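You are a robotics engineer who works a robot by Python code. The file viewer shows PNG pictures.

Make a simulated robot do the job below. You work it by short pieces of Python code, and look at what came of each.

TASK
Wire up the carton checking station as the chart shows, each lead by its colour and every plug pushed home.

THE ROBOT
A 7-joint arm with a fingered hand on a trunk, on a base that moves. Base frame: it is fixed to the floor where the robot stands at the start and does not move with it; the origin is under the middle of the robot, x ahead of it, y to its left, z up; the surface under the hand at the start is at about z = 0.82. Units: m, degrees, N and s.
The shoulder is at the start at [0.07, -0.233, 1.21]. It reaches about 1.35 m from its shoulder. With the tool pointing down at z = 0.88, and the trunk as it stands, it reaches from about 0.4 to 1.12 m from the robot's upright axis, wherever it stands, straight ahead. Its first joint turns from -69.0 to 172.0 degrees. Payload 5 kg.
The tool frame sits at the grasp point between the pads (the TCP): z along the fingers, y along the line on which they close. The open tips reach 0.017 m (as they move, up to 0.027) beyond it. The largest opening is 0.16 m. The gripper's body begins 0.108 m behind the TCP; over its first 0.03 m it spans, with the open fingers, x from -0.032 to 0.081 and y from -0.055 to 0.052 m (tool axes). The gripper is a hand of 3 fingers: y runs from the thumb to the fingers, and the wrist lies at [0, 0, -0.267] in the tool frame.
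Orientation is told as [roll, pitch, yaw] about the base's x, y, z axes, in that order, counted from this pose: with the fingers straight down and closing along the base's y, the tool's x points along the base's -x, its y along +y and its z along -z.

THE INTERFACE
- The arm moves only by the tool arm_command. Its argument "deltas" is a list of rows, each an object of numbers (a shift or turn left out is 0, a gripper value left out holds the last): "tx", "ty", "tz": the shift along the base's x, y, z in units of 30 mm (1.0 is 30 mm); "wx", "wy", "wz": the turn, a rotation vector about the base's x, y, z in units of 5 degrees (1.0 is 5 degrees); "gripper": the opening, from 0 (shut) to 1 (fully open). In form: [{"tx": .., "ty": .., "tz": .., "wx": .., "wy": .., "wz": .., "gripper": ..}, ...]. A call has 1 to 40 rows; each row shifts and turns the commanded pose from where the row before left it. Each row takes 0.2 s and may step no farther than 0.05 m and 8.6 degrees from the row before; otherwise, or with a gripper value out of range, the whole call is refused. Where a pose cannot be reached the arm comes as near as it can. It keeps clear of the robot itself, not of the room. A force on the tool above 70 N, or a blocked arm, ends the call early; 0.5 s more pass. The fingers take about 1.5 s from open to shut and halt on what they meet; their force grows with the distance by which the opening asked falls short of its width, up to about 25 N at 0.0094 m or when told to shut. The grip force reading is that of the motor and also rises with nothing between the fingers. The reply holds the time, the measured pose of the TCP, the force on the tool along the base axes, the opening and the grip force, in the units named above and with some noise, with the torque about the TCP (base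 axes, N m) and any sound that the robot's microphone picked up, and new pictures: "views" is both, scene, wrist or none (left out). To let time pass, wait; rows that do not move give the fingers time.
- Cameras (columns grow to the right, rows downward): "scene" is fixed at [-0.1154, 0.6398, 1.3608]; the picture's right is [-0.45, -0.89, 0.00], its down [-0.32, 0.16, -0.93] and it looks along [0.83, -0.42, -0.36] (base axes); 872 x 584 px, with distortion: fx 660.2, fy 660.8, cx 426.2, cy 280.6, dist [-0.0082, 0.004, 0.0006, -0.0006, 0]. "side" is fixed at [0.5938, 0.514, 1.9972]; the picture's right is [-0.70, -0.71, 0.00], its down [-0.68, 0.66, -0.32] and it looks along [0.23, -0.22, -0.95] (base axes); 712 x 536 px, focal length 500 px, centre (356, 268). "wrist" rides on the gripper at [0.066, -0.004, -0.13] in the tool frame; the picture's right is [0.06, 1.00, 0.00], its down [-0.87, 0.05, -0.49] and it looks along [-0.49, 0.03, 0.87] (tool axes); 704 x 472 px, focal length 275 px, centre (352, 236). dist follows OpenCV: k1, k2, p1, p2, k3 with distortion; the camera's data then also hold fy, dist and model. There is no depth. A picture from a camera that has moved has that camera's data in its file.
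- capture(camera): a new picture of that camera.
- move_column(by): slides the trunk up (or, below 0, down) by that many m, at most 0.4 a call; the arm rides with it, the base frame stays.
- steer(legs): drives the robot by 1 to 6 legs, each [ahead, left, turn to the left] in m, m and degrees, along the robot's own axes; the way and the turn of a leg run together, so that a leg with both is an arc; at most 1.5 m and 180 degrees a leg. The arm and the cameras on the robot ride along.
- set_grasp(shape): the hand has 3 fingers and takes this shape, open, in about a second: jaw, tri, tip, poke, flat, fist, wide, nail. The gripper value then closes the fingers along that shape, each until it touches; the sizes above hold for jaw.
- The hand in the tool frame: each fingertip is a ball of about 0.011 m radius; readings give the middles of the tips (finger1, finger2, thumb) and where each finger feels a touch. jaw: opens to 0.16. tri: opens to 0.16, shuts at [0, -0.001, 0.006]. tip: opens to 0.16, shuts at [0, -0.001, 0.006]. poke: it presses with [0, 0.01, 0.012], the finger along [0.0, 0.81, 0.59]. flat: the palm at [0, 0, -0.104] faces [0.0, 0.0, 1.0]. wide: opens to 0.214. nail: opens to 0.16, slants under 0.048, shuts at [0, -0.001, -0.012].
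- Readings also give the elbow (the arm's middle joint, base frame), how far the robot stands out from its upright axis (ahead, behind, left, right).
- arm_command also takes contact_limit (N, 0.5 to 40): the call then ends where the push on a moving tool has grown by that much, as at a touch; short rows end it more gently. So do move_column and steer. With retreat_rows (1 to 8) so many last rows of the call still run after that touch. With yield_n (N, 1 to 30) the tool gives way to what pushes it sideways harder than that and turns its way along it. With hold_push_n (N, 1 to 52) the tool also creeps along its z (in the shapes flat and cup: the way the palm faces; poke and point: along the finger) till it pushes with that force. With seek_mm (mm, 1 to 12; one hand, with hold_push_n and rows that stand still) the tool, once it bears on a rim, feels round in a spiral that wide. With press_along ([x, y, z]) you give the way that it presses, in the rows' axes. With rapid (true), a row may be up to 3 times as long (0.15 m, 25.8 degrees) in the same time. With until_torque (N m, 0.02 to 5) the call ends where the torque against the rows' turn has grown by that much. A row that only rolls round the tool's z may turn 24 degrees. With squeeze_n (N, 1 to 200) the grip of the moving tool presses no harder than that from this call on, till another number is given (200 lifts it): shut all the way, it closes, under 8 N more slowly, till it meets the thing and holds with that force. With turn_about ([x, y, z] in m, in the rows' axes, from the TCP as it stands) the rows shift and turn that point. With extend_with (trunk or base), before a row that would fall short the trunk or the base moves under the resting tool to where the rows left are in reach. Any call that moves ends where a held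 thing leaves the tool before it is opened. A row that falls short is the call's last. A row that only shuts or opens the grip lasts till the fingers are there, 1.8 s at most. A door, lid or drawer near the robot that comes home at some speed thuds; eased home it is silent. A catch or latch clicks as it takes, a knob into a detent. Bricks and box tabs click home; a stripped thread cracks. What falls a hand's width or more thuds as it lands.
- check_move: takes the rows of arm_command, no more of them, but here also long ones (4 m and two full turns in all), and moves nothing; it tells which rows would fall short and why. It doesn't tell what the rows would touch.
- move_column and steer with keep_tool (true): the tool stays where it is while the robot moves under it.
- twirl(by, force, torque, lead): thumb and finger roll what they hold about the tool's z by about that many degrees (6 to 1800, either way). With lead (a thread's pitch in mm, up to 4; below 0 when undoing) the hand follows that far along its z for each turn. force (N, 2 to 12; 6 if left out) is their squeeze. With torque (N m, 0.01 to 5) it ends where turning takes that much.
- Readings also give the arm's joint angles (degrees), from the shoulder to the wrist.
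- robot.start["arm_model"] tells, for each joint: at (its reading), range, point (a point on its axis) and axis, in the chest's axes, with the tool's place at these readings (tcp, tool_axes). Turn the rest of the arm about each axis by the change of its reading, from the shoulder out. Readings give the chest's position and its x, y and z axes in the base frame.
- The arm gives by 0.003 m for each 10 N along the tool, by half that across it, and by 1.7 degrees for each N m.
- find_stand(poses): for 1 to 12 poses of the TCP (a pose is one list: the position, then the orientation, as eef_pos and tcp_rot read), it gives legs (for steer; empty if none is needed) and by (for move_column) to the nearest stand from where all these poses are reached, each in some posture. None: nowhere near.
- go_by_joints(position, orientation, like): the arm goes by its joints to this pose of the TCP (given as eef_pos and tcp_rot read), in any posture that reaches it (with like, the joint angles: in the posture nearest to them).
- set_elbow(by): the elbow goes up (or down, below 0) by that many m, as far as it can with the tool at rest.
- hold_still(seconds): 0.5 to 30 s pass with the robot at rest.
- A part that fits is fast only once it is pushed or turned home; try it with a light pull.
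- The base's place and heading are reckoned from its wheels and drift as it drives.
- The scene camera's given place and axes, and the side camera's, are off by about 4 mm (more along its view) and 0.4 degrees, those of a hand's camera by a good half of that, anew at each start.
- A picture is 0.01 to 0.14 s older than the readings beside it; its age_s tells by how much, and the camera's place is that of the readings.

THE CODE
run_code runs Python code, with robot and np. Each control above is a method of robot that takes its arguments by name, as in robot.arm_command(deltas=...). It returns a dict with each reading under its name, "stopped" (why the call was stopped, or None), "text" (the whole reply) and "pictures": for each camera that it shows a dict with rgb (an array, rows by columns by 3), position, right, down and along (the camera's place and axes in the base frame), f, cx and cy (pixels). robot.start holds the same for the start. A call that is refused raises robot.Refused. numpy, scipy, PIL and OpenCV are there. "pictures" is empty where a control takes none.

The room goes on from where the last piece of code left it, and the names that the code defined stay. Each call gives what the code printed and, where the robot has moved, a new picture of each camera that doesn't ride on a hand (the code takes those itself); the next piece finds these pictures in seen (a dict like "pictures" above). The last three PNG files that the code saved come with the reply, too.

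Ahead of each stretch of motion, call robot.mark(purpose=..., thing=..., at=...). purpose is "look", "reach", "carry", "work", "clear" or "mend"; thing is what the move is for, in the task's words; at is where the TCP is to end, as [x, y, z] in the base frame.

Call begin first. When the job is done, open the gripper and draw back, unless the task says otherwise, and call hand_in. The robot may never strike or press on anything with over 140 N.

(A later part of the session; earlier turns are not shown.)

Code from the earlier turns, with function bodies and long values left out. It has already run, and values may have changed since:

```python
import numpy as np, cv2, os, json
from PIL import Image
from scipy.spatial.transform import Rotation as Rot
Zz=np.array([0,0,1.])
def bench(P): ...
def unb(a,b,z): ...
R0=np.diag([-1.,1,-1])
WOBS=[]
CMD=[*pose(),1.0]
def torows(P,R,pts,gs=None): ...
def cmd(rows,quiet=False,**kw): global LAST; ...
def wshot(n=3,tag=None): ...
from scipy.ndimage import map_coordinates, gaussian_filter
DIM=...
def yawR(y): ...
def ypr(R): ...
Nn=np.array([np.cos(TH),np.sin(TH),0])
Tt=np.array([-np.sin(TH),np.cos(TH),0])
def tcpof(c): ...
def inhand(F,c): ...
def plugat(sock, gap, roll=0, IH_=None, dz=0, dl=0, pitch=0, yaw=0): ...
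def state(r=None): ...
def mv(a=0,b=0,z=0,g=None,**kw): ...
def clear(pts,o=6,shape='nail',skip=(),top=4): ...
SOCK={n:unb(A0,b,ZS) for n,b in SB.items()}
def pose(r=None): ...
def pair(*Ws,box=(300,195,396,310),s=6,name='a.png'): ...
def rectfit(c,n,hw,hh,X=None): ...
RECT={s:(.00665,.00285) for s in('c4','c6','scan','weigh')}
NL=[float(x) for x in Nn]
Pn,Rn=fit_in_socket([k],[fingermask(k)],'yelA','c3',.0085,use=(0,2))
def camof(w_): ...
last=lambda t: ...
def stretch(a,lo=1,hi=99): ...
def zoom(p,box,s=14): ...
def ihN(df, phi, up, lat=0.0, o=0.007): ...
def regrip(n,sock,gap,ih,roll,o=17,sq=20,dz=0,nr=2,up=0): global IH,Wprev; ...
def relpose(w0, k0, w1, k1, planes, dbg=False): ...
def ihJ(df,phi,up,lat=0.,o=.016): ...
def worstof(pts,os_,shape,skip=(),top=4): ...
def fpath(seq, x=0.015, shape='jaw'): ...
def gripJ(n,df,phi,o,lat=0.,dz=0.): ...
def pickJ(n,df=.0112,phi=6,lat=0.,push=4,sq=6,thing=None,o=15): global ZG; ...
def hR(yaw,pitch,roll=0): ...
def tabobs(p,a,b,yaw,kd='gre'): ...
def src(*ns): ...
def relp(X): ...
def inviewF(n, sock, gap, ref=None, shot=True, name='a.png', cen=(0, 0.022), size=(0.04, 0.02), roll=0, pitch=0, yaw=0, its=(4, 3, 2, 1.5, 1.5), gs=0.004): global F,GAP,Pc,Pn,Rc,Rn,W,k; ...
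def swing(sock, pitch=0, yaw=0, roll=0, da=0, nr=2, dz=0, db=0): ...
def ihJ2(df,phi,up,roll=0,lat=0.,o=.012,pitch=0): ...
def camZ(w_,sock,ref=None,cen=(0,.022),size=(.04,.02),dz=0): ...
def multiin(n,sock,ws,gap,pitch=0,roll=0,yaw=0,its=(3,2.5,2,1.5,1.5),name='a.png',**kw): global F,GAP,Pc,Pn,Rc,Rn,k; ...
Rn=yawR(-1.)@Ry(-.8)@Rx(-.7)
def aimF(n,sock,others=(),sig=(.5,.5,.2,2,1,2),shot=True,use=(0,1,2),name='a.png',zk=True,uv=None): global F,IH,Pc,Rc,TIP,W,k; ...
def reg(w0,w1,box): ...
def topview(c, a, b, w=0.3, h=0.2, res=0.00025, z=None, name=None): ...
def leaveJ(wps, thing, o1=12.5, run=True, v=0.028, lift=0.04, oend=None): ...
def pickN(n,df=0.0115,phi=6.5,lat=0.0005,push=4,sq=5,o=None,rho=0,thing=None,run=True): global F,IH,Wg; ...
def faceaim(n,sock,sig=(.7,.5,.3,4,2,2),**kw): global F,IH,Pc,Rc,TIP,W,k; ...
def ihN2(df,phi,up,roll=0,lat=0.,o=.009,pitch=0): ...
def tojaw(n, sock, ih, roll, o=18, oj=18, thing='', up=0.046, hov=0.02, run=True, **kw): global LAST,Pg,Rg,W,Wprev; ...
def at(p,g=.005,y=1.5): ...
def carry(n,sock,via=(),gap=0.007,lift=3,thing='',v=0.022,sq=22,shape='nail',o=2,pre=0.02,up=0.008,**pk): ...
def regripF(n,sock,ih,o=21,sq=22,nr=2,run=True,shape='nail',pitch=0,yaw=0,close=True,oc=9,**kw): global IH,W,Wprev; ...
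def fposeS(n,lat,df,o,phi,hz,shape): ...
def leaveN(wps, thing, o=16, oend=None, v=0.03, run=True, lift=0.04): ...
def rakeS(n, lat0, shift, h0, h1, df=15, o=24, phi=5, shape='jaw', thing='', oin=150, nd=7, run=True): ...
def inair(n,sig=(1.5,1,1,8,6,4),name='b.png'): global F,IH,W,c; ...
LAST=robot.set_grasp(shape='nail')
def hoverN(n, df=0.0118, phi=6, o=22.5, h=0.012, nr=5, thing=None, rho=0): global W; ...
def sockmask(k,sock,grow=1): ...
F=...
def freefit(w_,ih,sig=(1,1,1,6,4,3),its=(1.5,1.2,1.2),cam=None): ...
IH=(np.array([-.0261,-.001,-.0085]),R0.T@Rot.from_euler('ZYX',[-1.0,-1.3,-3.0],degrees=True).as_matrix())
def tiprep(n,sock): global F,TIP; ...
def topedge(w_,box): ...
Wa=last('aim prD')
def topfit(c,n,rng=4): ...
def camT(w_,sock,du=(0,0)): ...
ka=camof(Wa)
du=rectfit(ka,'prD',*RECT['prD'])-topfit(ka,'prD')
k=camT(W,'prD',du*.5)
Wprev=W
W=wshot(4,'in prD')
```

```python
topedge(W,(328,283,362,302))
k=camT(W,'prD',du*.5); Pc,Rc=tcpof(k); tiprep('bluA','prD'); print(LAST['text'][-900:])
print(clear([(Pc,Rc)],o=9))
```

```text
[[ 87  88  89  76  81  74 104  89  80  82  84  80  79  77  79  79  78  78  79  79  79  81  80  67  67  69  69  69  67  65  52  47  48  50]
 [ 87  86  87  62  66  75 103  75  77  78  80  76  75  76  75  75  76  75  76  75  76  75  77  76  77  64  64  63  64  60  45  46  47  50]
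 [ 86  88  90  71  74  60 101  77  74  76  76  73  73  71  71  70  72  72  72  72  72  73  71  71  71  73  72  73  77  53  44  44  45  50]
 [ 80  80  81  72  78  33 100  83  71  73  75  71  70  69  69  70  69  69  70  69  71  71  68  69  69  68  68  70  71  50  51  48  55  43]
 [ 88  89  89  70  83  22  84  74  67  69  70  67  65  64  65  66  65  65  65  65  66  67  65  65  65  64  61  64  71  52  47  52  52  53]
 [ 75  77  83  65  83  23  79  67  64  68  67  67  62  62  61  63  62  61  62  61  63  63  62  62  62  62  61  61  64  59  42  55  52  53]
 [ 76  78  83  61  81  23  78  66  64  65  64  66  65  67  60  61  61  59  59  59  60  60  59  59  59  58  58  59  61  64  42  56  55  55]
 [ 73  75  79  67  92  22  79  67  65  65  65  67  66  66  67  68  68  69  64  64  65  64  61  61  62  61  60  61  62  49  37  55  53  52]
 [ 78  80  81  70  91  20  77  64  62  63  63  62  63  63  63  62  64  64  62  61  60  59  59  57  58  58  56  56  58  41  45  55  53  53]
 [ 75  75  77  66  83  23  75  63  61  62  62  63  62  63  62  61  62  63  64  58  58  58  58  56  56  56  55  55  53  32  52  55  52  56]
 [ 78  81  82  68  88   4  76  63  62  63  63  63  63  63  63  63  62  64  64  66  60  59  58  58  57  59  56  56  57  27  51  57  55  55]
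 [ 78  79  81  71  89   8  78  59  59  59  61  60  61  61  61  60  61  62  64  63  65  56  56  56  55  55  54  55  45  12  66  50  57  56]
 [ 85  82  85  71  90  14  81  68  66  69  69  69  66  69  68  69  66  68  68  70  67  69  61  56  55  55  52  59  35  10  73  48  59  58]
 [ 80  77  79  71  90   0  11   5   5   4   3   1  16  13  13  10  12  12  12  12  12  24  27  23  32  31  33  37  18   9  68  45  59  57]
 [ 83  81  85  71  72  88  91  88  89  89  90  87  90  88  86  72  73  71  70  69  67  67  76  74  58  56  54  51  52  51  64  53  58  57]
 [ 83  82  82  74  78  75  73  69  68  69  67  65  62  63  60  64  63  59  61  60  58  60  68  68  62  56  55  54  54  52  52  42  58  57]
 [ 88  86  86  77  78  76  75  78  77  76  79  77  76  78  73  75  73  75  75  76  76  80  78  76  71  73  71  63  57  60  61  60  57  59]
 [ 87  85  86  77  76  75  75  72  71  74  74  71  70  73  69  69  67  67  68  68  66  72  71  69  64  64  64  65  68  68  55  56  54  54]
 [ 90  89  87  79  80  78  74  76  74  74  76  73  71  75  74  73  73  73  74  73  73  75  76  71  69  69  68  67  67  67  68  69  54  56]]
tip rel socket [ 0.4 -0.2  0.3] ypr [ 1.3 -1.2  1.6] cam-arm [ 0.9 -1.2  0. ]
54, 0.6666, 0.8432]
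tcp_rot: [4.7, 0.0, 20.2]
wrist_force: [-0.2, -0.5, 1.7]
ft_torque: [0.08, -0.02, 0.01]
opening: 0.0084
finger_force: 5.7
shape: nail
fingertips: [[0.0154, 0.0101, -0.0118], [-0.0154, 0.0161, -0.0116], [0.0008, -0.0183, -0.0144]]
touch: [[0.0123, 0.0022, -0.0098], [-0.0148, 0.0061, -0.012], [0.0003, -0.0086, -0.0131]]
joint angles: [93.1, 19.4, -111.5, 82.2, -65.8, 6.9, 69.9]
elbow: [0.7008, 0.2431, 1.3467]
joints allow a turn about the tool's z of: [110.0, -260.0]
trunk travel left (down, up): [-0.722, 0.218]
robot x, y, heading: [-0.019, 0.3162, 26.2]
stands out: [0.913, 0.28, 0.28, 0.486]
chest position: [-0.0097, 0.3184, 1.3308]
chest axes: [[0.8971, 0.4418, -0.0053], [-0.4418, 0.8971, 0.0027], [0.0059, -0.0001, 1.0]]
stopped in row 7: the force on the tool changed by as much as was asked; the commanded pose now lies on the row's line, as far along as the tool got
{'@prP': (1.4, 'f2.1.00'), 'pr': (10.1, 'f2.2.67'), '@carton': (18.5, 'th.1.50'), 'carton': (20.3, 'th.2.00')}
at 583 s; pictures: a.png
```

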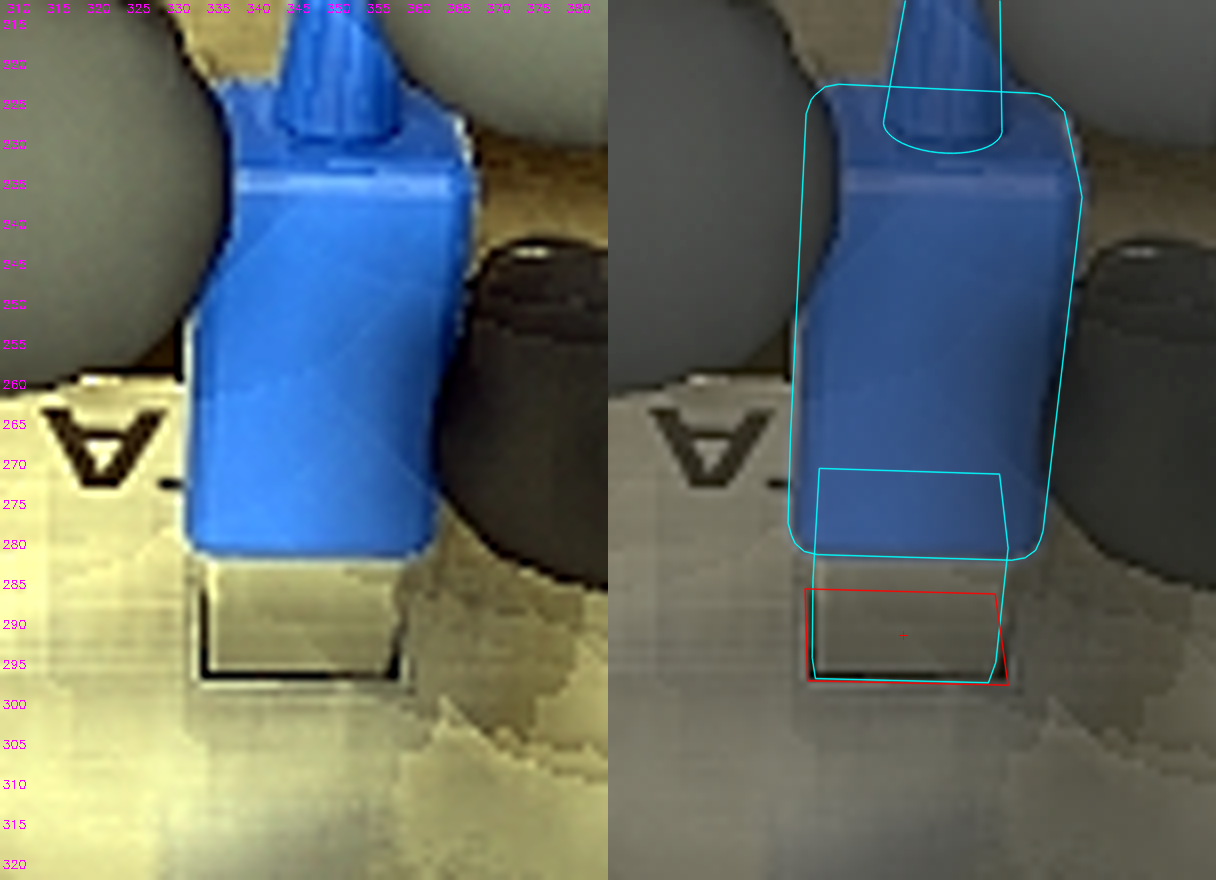

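```python
CMD[0],CMD[1]=pose(); Wprev=W
r=cmd([mv(0,0,.6)]+[mv(1.1)]*5,contact_limit=3.5); state(); print(r['ft_torque'])
W=wshot(4,'in prD'); pair(Wprev,W,box=(306,205,392,320))
```

```text
t 584.7 pos [0.7676, 0.6671, 0.8413] rot [4.5, 0.0, 20.0] F [-2.1, -2.4, 1.4] open 0.0084 grip 5.6 stop stopped in row 5: the force on the tool changed by as much as was asked; the commanded pose now lies on the row's line, as far along as the tool got
   err mm [-3.3 -0.2 -2.5] deg [-0.2 -0.1 -0.2] q [93.1, 19.3, -111.5, 82.0, -65.8, 6.9, 69.7] elb [0.74 0.02 1.35]
   F bench [-2.7 -1.6  1.4] mean None touch [[0.0116, 0.0021, -0.0091], [-0.0147, 0.0061, -0.0113], [0.0003, -0.0077, -0.0133]] | []
[0.11, -0.05, 0.0]
at 585 s; pictures: scene, side, a.png
```

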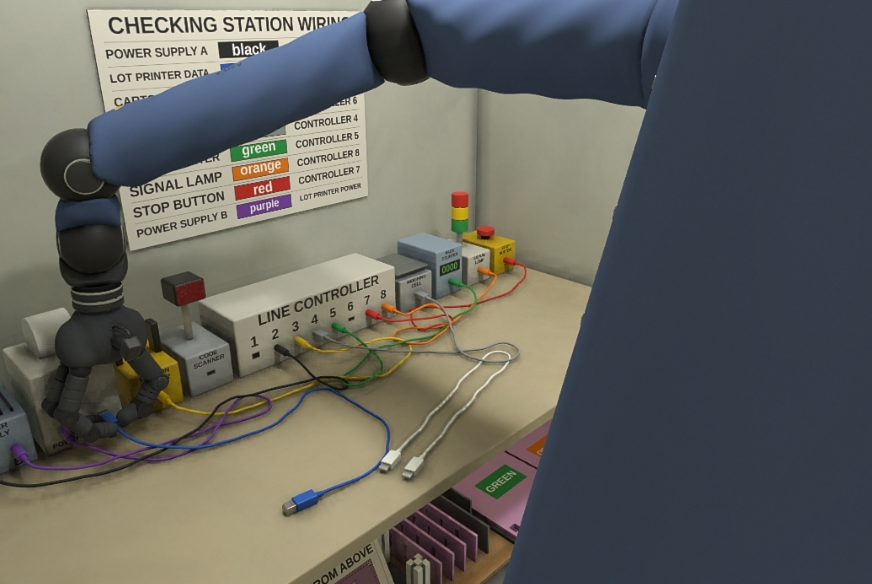

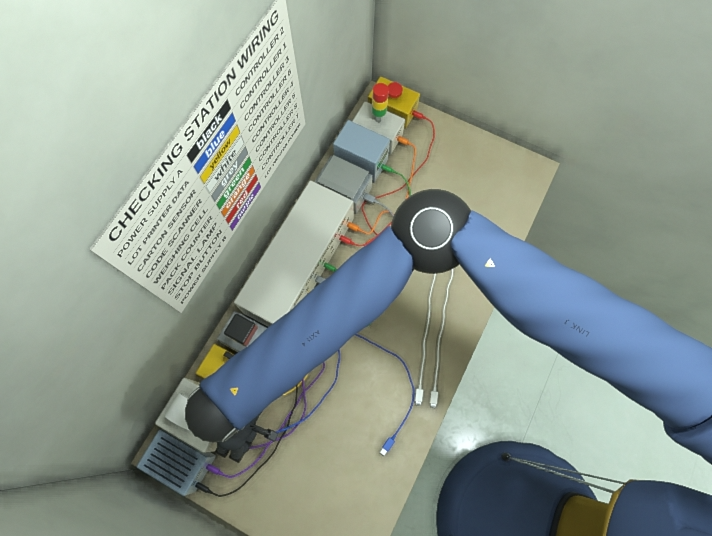

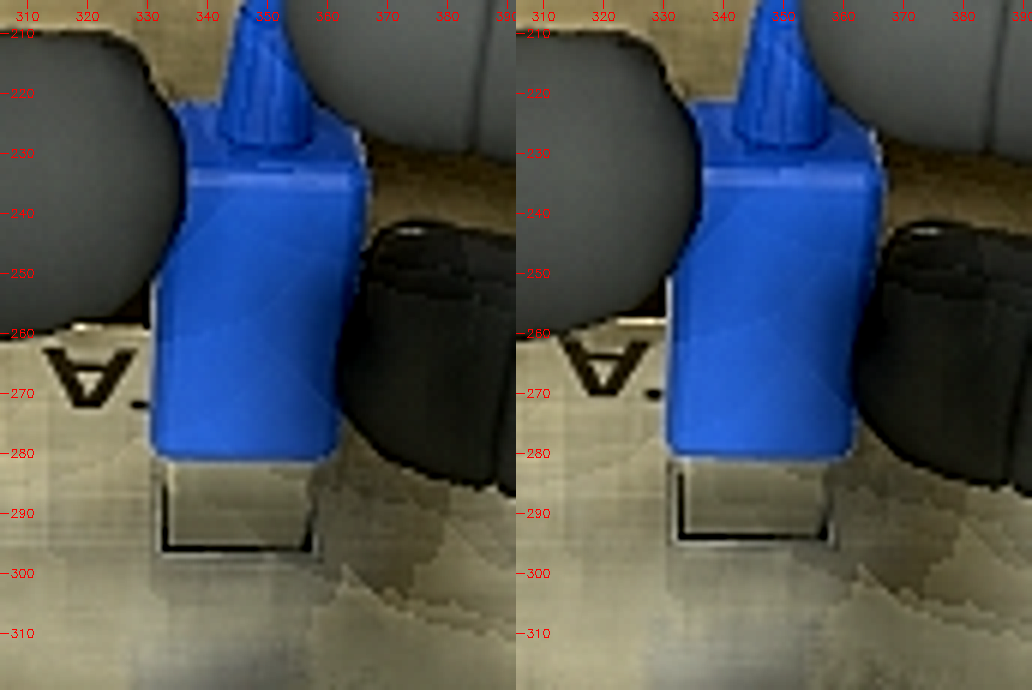

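```python
CMD[0],CMD[1]=pose(); Wprev=W; Ps=pose()[0]
r=cmd([{},mv(.8,-.2,.3),mv(.8,-.1,.2),mv(.8),mv(.8)],hold_push_n=9,press_along=NL,squeeze_n=15); state(); print(r['ft_torque'],(bench(pose()[0]-Ps)*1000).round(1))
W=wshot(4,'in prD'); pair(Wprev,W,box=(306,205,392,320))
```

```text
t 585.9 pos [0.7703, 0.6681, 0.8425] rot [4.4, 0.0, 20.1] F [-7.8, -3.3, 0.5] open 0.0067 grip 14.9 stop None
   err mm [-0.3  0.4  0.7] deg [-0.1 -0.   0.1] q [93.0, 19.1, -111.5, 81.1, -65.9, 7.3, 69.2] elb [0.74 0.02 1.35]
   F bench [-8.4 -0.8  0.5] mean None touch [[0.0135, 0.0018, -0.0087], [-0.0146, 0.0071, -0.0123], [-0.0012, -0.0074, -0.0124]] | []
[0.07, -0.06, -0.01] [2.9 0.1 1.2]
at 586 s; pictures: scene, side, a.png
```

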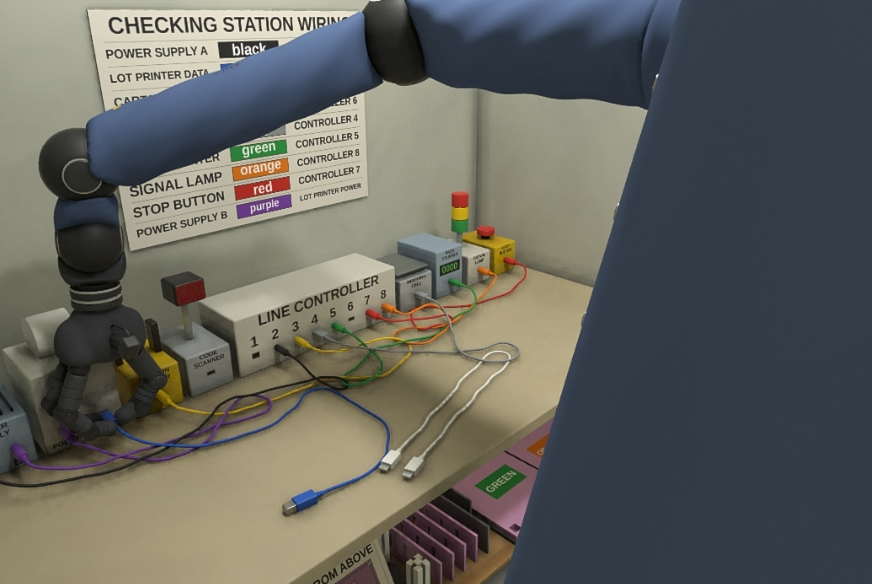

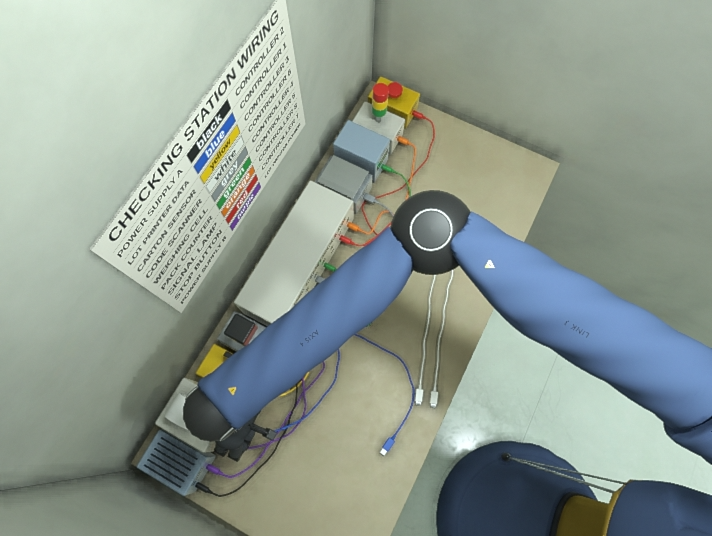

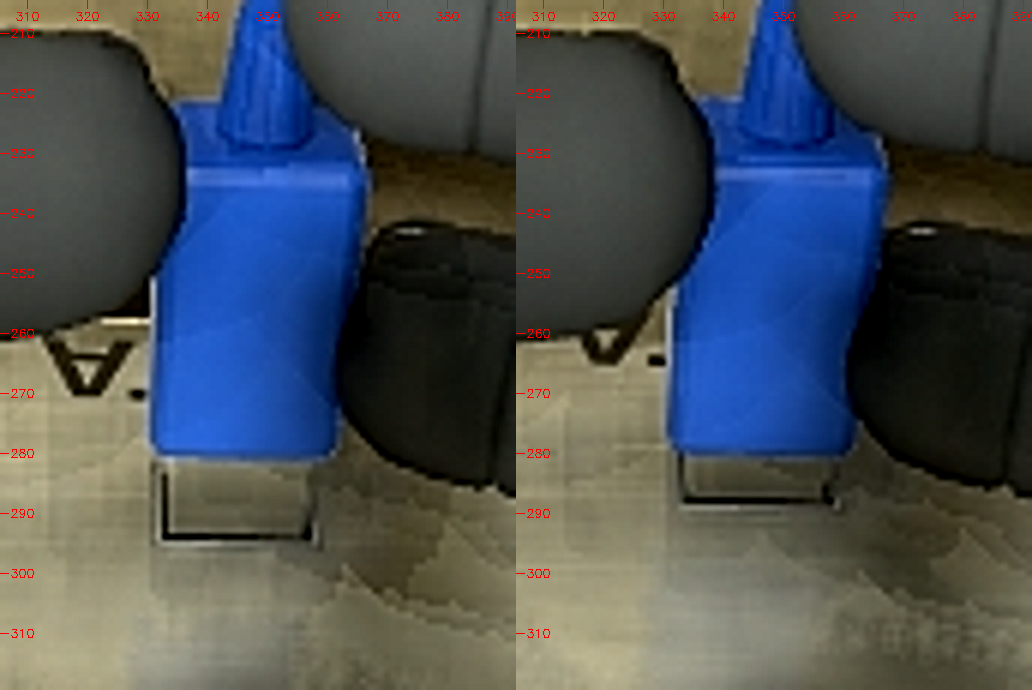

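```python
camZ0=camZ; TOPFIT={'prD'}
def camZ(w_,sock,**kw): return camT(w_,sock,(0,.15)) if sock in TOPFIT else camZ0(w_,sock,**kw)
multiin('bluA','prD',[W],.0063,its=(2,1.5,1.2,1.2))
for roll in (0,-3):
  for up in (.001,.0025):
    ih=ihJ2(.012,6,up,roll=roll,o=.011); ih0=ihJ2(.011,0,up,roll=roll,o=.011)
    print(roll,up,'prD',clear([plugat('prD',GAP,IH_=ih)],o=23,shape='jaw',top=2),'c1',clear([plugat('c1',0,IH_=ih)],o=11,shape='jaw',top=2),clear([plugat('c1',0,IH_=ih)],o=15,shape='jaw',top=2),clear([plugat('c1',0,IH_=ih0)],o=11,shape='jaw',top=2))
ihc=ihJ2(.012,6,.002,roll=-2,o=.011)
tojaw('bluA','prD',ihc,0,o=18,oj=23,thing='blue plug',run=False)
```

```text
gap 5.6(0.5) yaw 1.4(0.5) pitch -1.8(3.0) roll 0.6(1.2) off 0.1 -0.0 cam-arm [[1.8, -1.0, 0.0]]
   balls [[-40.8, 9.9, 4.9], [-10.7, 15.3, 3.8], [-25.2, -16.8, 5.3]] touch [[-38.9, 1.9, 1.2], [-10.7, 7.4, 4.3], [-23.9, -7.3, 3.8]]
0 0.001 prD {'@prP': (3.6, 'f2.0.67'), 'pr': (7.5, 'f2.2.50')} c1 {'ctl': (1.5, 'f2.0.00'), '@c2': (2.3, 'th.0.33')} {'@c2': (0.8, 'th.0.33'), 'ctl': (1.7, 'f2.0.00')} {'scan': (-0.7, 'f2.1.50'), 'ctl': (0.1, 'f2.0.83')}
0 0.0025 prD {'@prP': (4.6, 'f2.0.67'), 'pr': (7.5, 'f2.2.50')} c1 {'ctl': (1.5, 'f2.0.00'), '@c2': (3.0, 'th.0.33')} {'@c2': (1.6, 'th.0.33'), 'ctl': (1.7, 'f2.0.00')} {'scan': (-0.7, 'f2.1.50'), 'ctl': (0.1, 'f2.0.83')}
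-3 0.001 prD {'@prP': (2.4, 'f2.0.67'), 'pr': (7.5, 'f2.2.50')} c1 {'ctl': (1.5, 'f2.0.00'), 'scan': (3.1, 'f2.1.33')} {'ctl': (1.7, 'f2.0.00'), '@c2': (2.2, 'th.0.17')} {'scan': (-0.8, 'f2.1.67'), 'ctl': (0.1, 'f2.0.83')}
-3 0.0025 prD {'@prP': (3.5, 'f2.0.67'), 'pr': (7.5, 'f2.2.50')} c1 {'ctl': (1.5, 'f2.0.00'), 'scan': (3.1, 'f2.1.33')} {'ctl': (1.7, 'f2.0.00'), '@c2': (2.8, 'th.0.17')} {'scan': (-0.7, 'f2.1.50'), 'ctl': (0.1, 'f2.0.83')}
rise {'@prP': (4.0, 'f2.0.83', 0), 'pr': (5.8, 'f2.2.67', 0), 'carton': (15.7, 'th.1.83', 0), '@carton': (18.1, 'th.1.17', 0)} open {'carton': (17.0, 'th.0.00'), 'pr': (17.6, 'f2.1.50')} {'pr': (16.3, 'f2.0.00'), 'carton': (20.0, 'th.0.00')} grip {'@prP': (3.5, 'f2.0.67'), 'pr': (7.5, 'f2.2.50')}
at 586 s; pictures: scene, side, a.png
```

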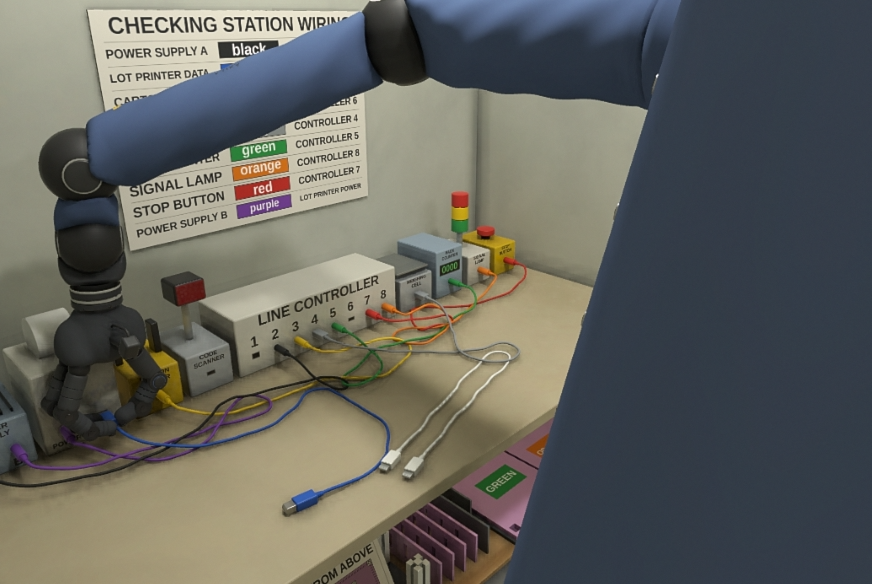

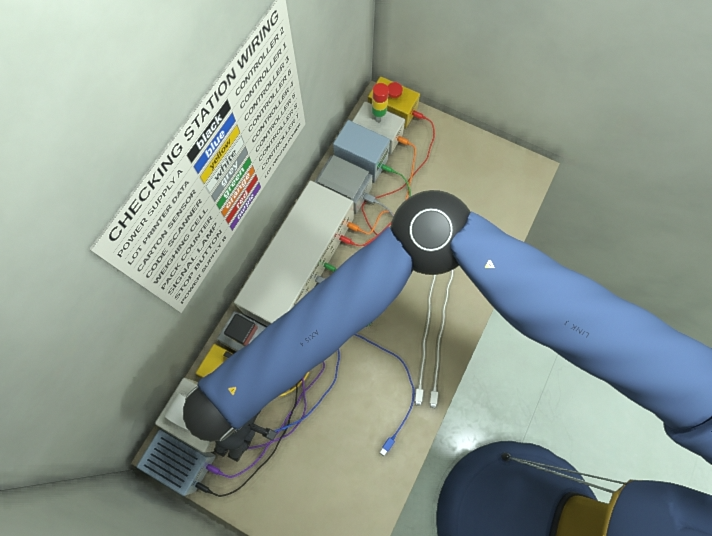

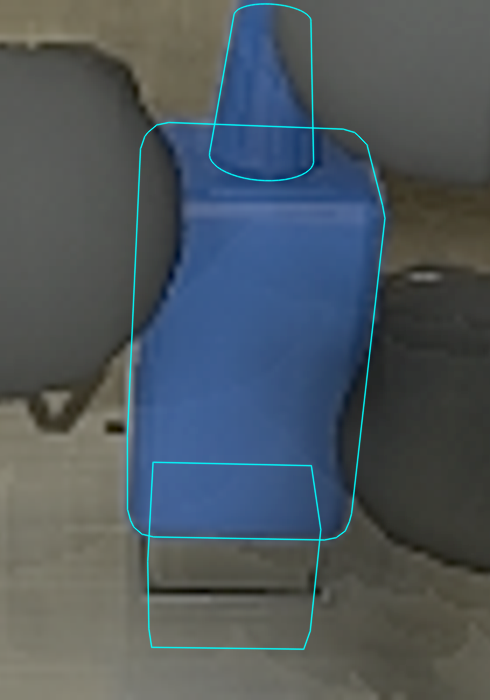

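```python
tojaw('bluA','prD',ihc,0,o=18,oj=23,thing='blue plug',its=(2,1.5,1.2,1.2))
```

```text
rise {'@prP': (4.0, 'f2.0.83', 0), 'pr': (5.8, 'f2.2.67', 0), 'carton': (15.7, 'th.1.83', 0), '@carton': (18.1, 'th.1.17', 0)} open {'carton': (17.0, 'th.0.00'), 'pr': (17.6, 'f2.1.50')} {'pr': (16.3, 'f2.0.00'), 'carton': (20.0, 'th.0.00')} grip {'@prP': (3.5, 'f2.0.67'), 'pr': (7.5, 'f2.2.50')}
   F bench [ 0.2 -1.9  1.4] mean None touch [None, [-0.0164, 0.0481, -0.0091], None] | []
0.0189
t 589.0 pos [0.7654, 0.666, 0.9066] rot [-2.3, 0.3, 23.3] F [0.2, -0.3, 0.0] open 0.0198 grip 0.2 stop None
   err mm [ 1.5 -1.   0.5] deg [-0.3 -0.  -0.5] q [100.1, 14.8, -116.0, 81.8, -70.5, 12.1, 69.7] elb [0.74 0.06 1.42]
   F bench [ 0.1 -0.3  0. ] mean None touch None | []
t 593.8 pos [0.7713, 0.6676, 0.8817] rot [-2.3, 0.3, 23.3] F [0.4, -0.9, 0.5] open 0.0232 grip 0.1 stop None
   err mm [1.2 0.2 1.2] deg [0. 0. 0.] q [98.3, 14.3, -116.4, 80.1, -69.5, 11.1, 68.9] elb [0.74 0.07 1.4 ]
   F bench [ 0.1 -1.   0.5] mean None touch None | []
[[0.0151, 0.0214, 0.0059], [-0.0153, 0.0221, 0.0065], [0.0002, -0.0241, 0.0055]]
gap 6.4(0.2) yaw 1.9(0.2) pitch -0.0(1.2) roll -0.1(0.6) off 0.0 0.2 cam-arm [[0.8, -0.6, 0.0], [0.7, -0.3, 0.0]]
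   balls [[-42.4, 19.5, 6.0], [-12.2, 18.5, 5.4], [-26.5, -21.4, 4.9]] touch [None, [-10.7, 48.1, 5.4], None]
   balls [[-41.4, 21.3, 23.3], [-11.1, 23.9, 22.5], [-23.7, -23.1, 25.4]] touch None
at 594 s; pictures: scene, side, a.png
```

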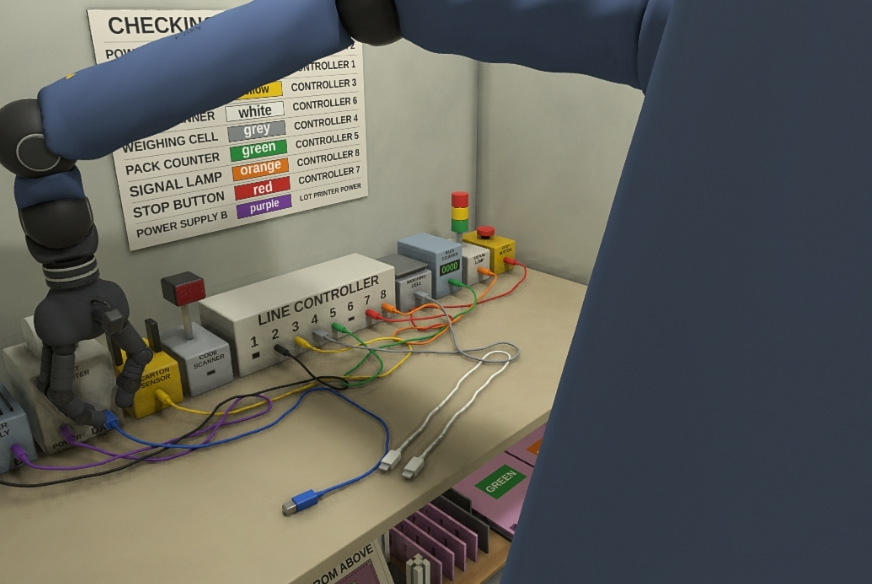

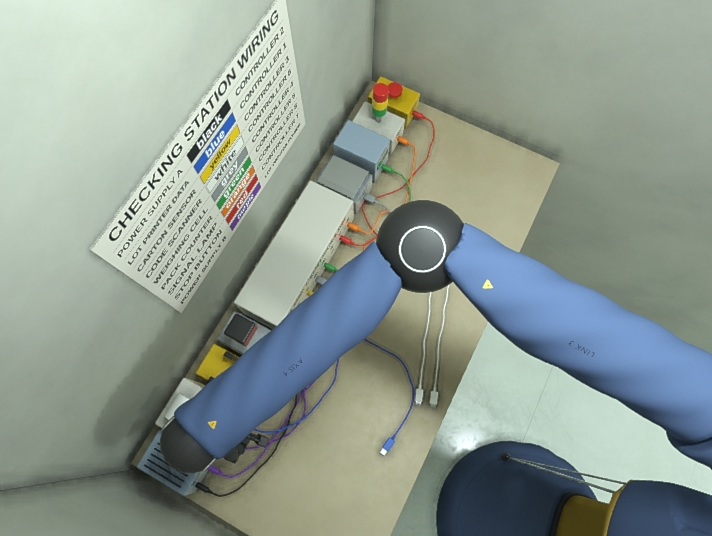

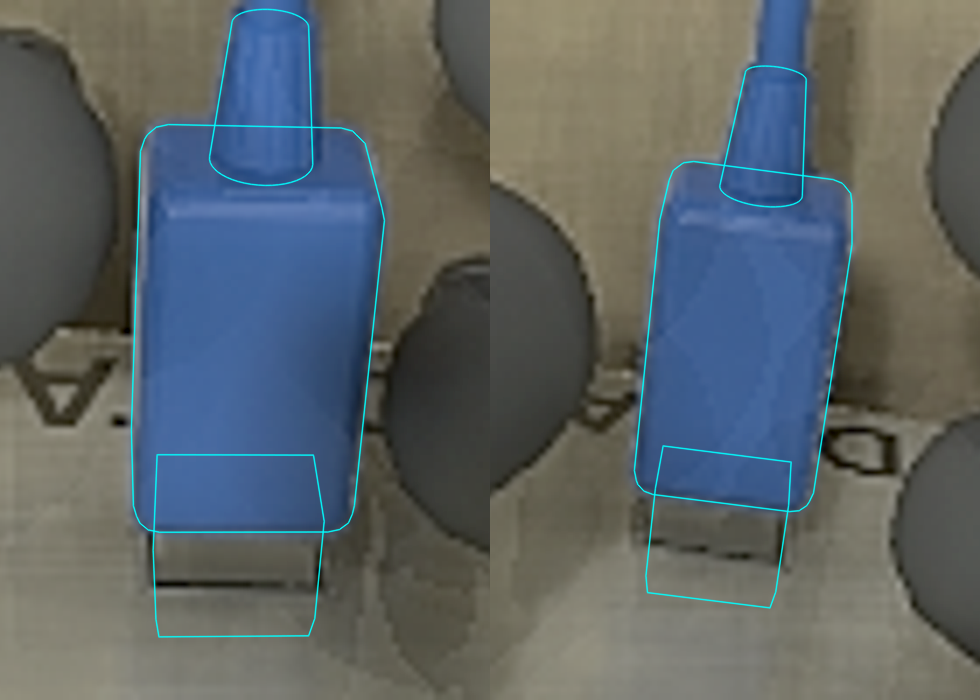

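```python
def gripin(n,sock,ih,sq=20,close=True):
    global IH,W,Wprev
    Rq=yawR(ypr(Rn)[0]*.7); R1=Rq@ih[1].T; P1=Pn-R1@ih[0]; w_=Rot.from_matrix(R1@Rc.T).as_rotvec(); d=P1-Pc
    print('shift',(bench(d)*1000).round(1),np.degrees(w_).round(1),clear([(P1,R1)],o=23,shape='jaw',top=3))
    pts=[(Pc+np.r_[d[:2]*g,d[2]*f],Rot.from_rotvec(w_*g).as_matrix()@Rc) for f,g in((.25,.7),(.6,1),(.9,1),(1,1))]
    CMD[0],CMD[1]=pose(); r=cmd(torows(Pc,Rc,pts)+[{},dict(gripper=0),{},{}],squeeze_n=sq); state(); IH=ih
    Wprev=W; W=wshot(4,'in '+sock); multiin(n,sock,[W],GAP,its=(2,1.5,1.2,1.2)); IH=inhand(F,k)
    print('in hand',(IH[0]*1000).round(1),Rot.from_matrix(R0@IH[1]).as_euler('ZYX',degrees=True).round(1))
gripin('bluA','prD',ihc)
```

```text
shift [ -0.2  -1.5 -21.3] [0.3 0.1 1.9] {'@prP': (4.0, 'f2.0.67'), 'pr': (9.0, 'f2.0.00'), 'carton': (13.0, 'th.1.50')}
t 596.3 pos [0.7709, 0.6661, 0.8593] rot [-1.9, 0.0, 25.1] F [0.4, -0.1, 1.3] open 0.0099 grip 14.2 stop None
   err mm [-0.7  0.2 -1.1] deg [ 0.2 -0.2 -0.1] q [96.9, 14.6, -116.9, 79.9, -68.0, 9.8, 66.9] elb [0.74 0.06 1.39]
   F bench [ 0.4 -0.2  1.3] mean [-0.31, -0.38, 0.09] touch [[0.0138, 0.0053, 0.0066], [-0.0141, 0.0078, 0.0065], [-0.0007, -0.0072, 0.0039]] | []
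gap 6.4(0.6) yaw 2.5(0.5) pitch 0.3(3.4) roll -0.3(1.4) off 0.1 0.0 cam-arm [[1.8, -1.5, 0.0]]
   balls [[-41.0, 10.7, 1.5], [-11.0, 16.5, 1.1], [-24.0, -17.2, 3.0]] touch [[-38.9, 2.9, 0.8], [-11.3, 7.7, 1.0], [-23.5, -8.3, 3.9]]
in hand [-24.7  -0.7   7.8] [-4.7  0.5  1.6]
at 596 s; pictures: scene, side, a.png
```

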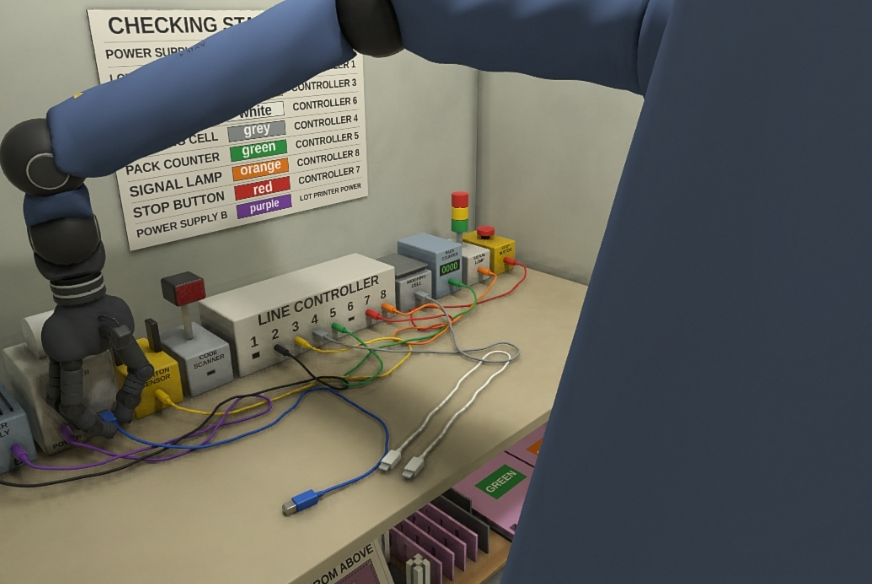

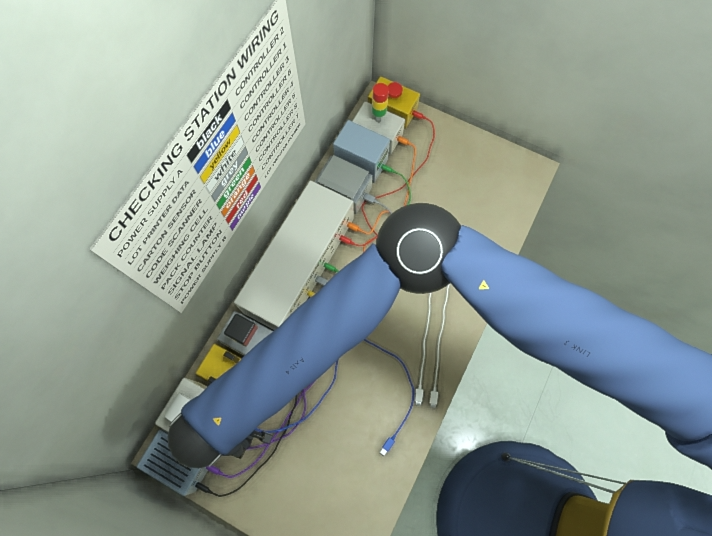

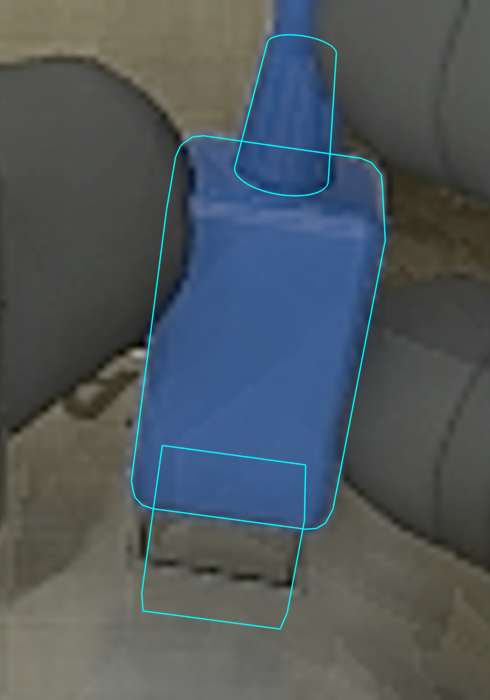

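```python
P1,R1=plugat('c1',DIM['blu']['pl']+.010)
robot.mark(purpose='carry',thing='blue plug to controller port 1',at=P1.tolist())
CMD[0],CMD[1]=pose(); IHin=IH
r=cmd([mv(-2,0,.2),mv(-3),mv(-4),mv(-5,0,1)],squeeze_n=18); state(); print(r['fingertips'])
inair('bluA',sig=(1,1,1,4,4,4))
```

```text
t 597.6 pos [0.7584, 0.6628, 0.8595] rot [-1.9, -0.1, 25.1] F [-0.7, 0.1, 0.2] open 0.0099 grip 18.1 stop None
   err mm [ 1.1  0.7 -1. ] deg [ 0.  -0.1 -0. ] q [97.0, 15.2, -116.4, 82.3, -68.3, 8.8, 68.5] elb [0.75 0.06 1.39]
   F bench [-0.6  0.3  0.2] mean None touch [[0.0124, 0.0062, 0.0081], [-0.0143, 0.0076, 0.0055], [-0.0008, -0.0053, 0.005]] | []
[[0.0152, 0.0132, 0.0056], [-0.0152, 0.0166, 0.0061], [0.0001, -0.0144, 0.0044]]
in hand [-25.1  -0.7   6.5] [-5.7 -4.6 -3. ] 0.17 tips [[-41.3, 9.6, 4.7], [-11.5, 16.2, 2.1], [-23.5, -16.3, 3.1]]
at 598 s; pictures: scene, side, b.png
```

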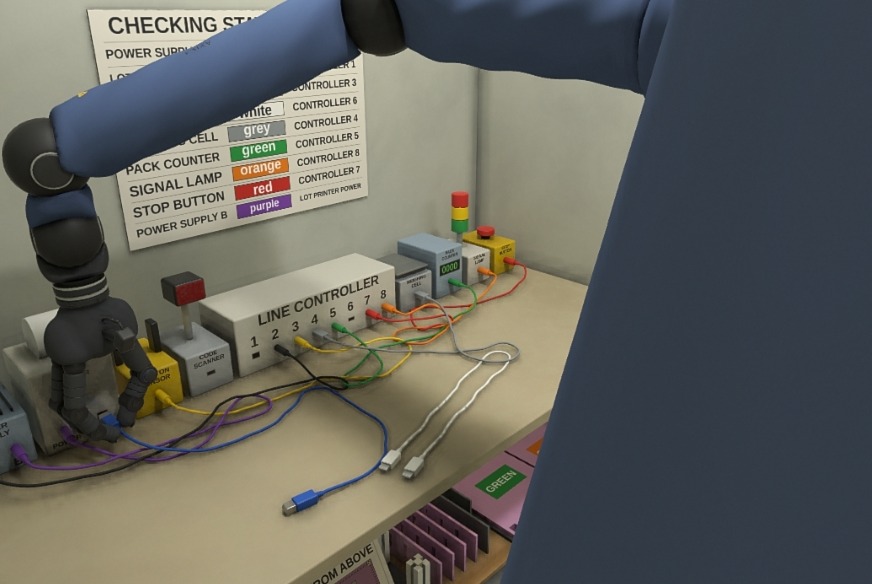

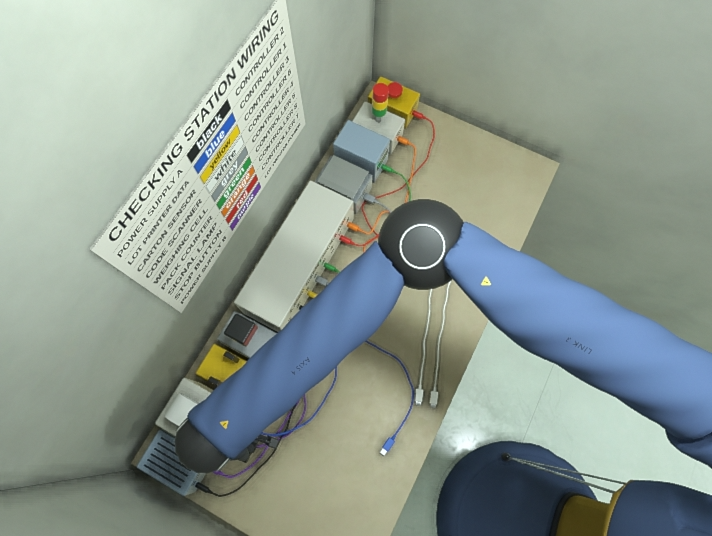

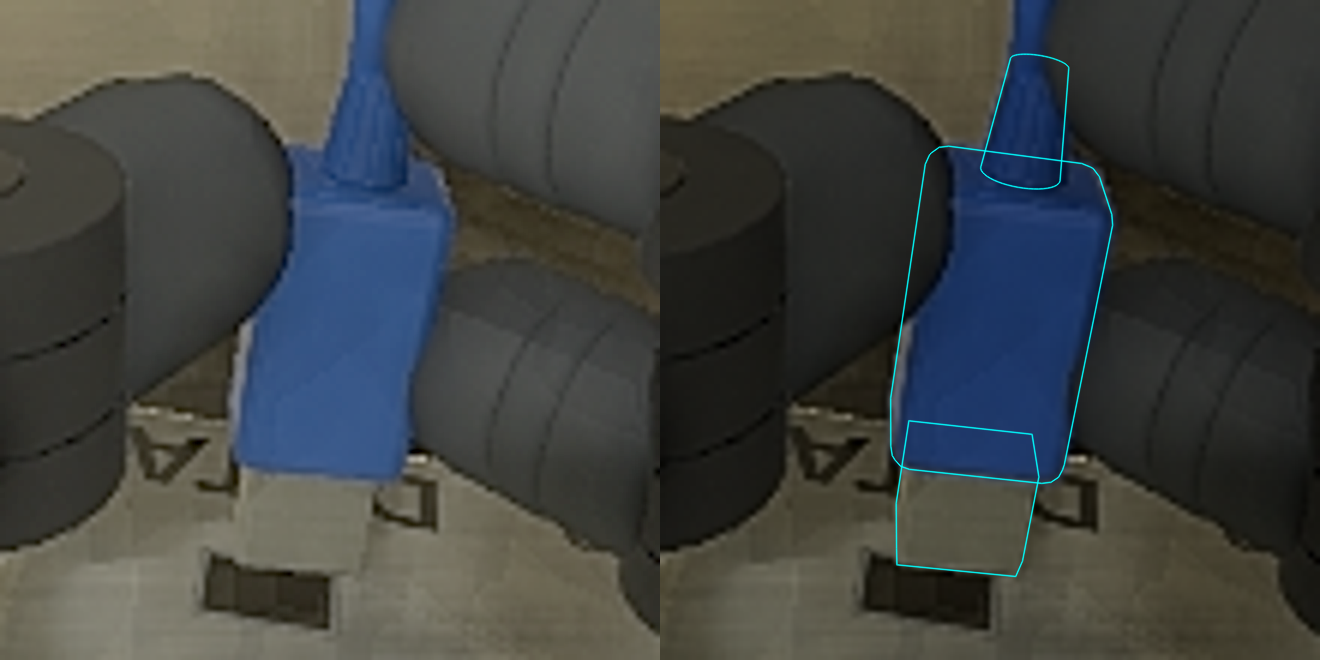

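```python
IHa=IH
r=carry('bluA','c1',via=[(unb(.912,.375,.895),.2),(unb(.908,.20,.895),.9)],gap=.010,lift=0,sq=8,shape='jaw',o=10,pre=.008,up=.018,thing='blue plug to controller port 1',pitch=-2,v=.028)
aimF('bluA','c1',sig=(1,1,1,5,5,4))
```

```text
13 rows {'@c2': (5.1, 'th.0.50'), '@prP': (16.1, 'f2.0.83'), 'ctl': (21.4, 'f2.2.33'), 'scan': (22.4, 'f2.1.50')} end {'@c2': (5.1, 'th.0.50'), 'table': (20.9, 'th.0.00'), 'ctl': (21.4, 'f2.2.33'), 'scan': (22.4, 'f2.1.50')}
t 600.7 pos [0.8336, 0.4271, 0.8593] rot [3.2, 2.8, 24.0] F [-0.7, 1.2, -0.9] open 0.0099 grip 8.0 stop None
   err mm [-0.2 -0.3  0.3] deg [-0.2  0.5  0.3] q [99.4, 38.7, -118.8, 91.7, -65.8, 10.4, 55.0] elb [ 0.68 -0.17  1.39]
   F bench [-0.3  1.4 -0.9] mean None touch [[0.0119, 0.0059, 0.0077], [-0.0133, 0.0072, 0.0058], [-0.0006, -0.0059, 0.0049]] | []
[[0.0148, 0.014, 0.0065], [-0.0157, 0.0164, 0.0063], [0.0001, -0.0158, 0.0041]]
loc shift [0.58 0.42 0.49] [ 0.01 -0.02  0.02] {'c1': [-0.0, -0.0]}
in hand [-24.7  -0.5   5.6] [-5.7 -8.8 -4. ] 0.28 tips [[-40.4, 10.1, 6.0], [-10.6, 15.8, 2.0], [-22.6, -18.0, 3.8]]
tip rel socket [-8.3 -1.   2.1] ypr [ 0.  -5.7 -1.1] cam-arm [ 2.4 -0.9  0. ]
at 601 s; pictures: scene, side, a.png
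```

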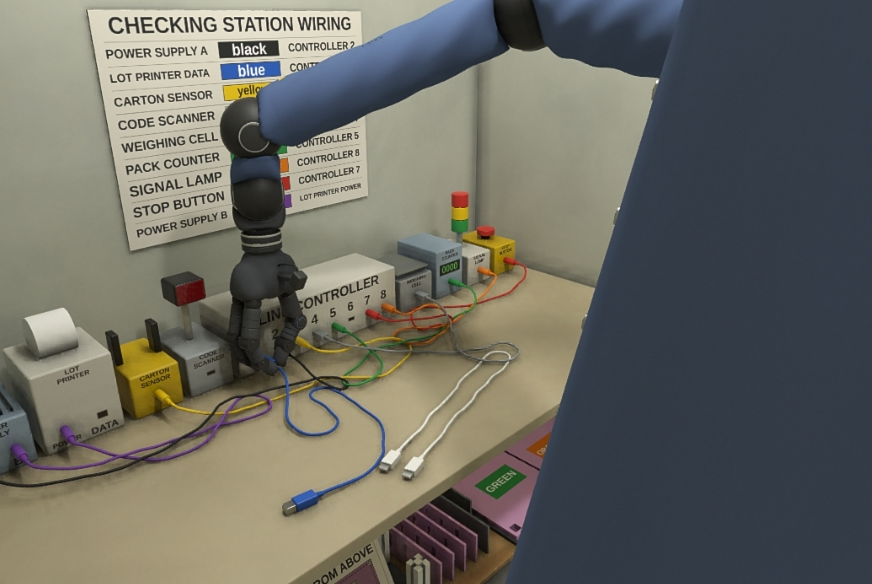

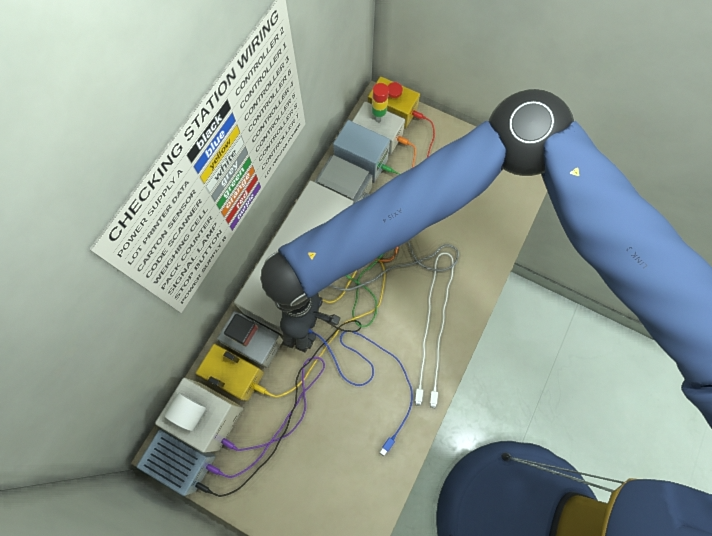

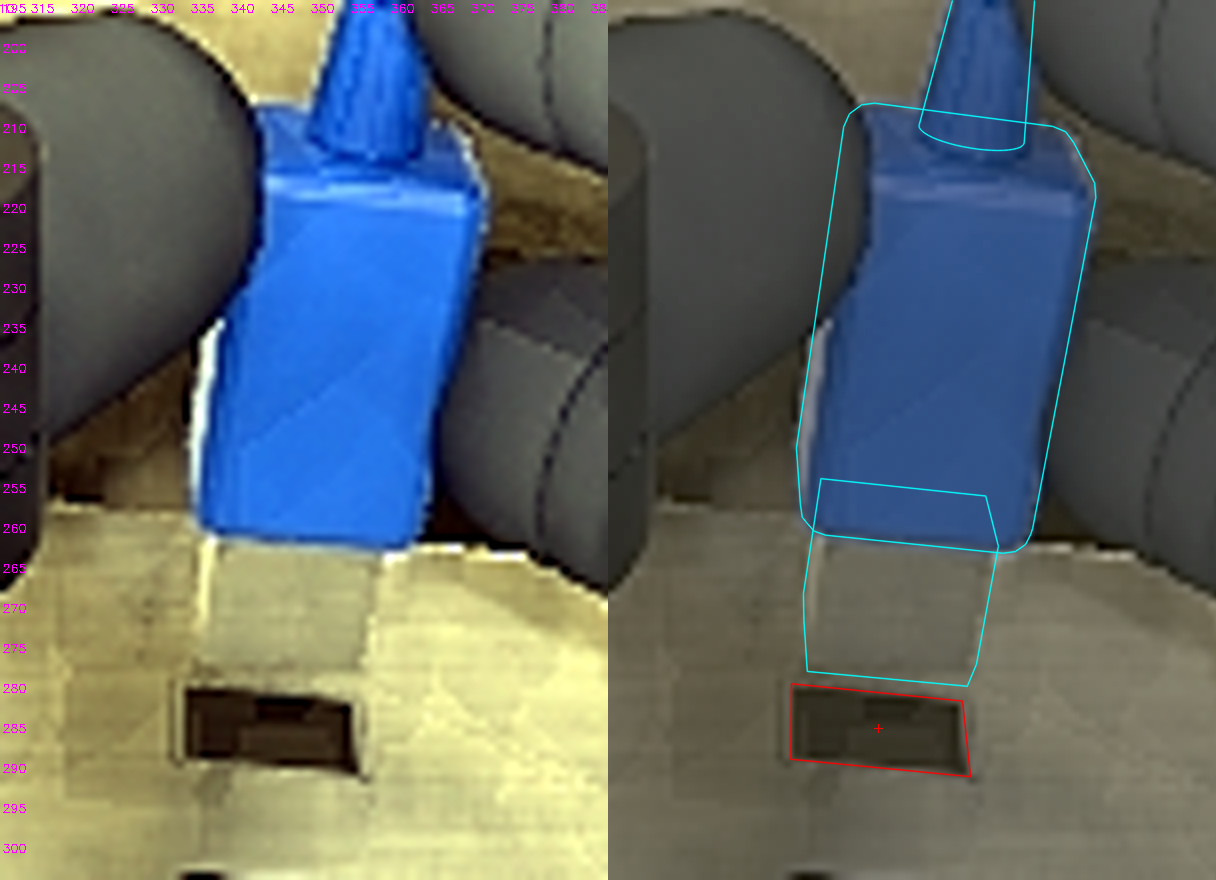

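```python
Wair2=[w_ for w_ in WOBS if w_['tag']=='air bluA'][-1]; Win=[w_ for w_ in WOBS if w_['tag']=='in prD'][-1]
i1=freefit(Win,IHin,its=(1.,1.,1.)); i2=freefit(Wair2,IHin,sig=(1,1,1,5,4,3),its=(1.5,1.,1.)); i3=freefit(W,i2,sig=(1,1,1,5,4,3),its=(1.,.8,.8))
IH=i3; Pc,Rc=tcpof(k); tiprep('bluA','c1'); pair(Wair2,W,box=(310,190,390,300)) if 0 else None
Image.fromarray(np.hstack([zoom(w_,(318,195,385,295),6) for w_ in (Win,Wair2,W)])).save('b.png')
```

```text
in prD [-24.6  -0.7   7.6] [-4.6  0.9  2.2] 0.25 [0.48 0.17 0.59 1.91 3.14 0.4 ] tip [-35.9  -1.6   7.8]
air bluA [-25.2  -0.8   6.6] [-5.6 -4.2 -1.1] 0.22 [0.42 0.1  0.57 1.32 1.05 0.27] tip [-36.5  -1.9   5.8]
aim c1 [-24.8  -0.5   6.5] [-5.7 -3.9 -4. ] 0.15 [0.32 0.08 0.51 1.03 1.36 0.33] tip [-36.   -1.6   5.7]
tip rel socket [-8.2 -0.9  0.3] ypr [ 0.2 -0.8 -1.1] cam-arm [ 2.4 -0.9  0. ]
at 601 s; pictures: a.png, b.png
```

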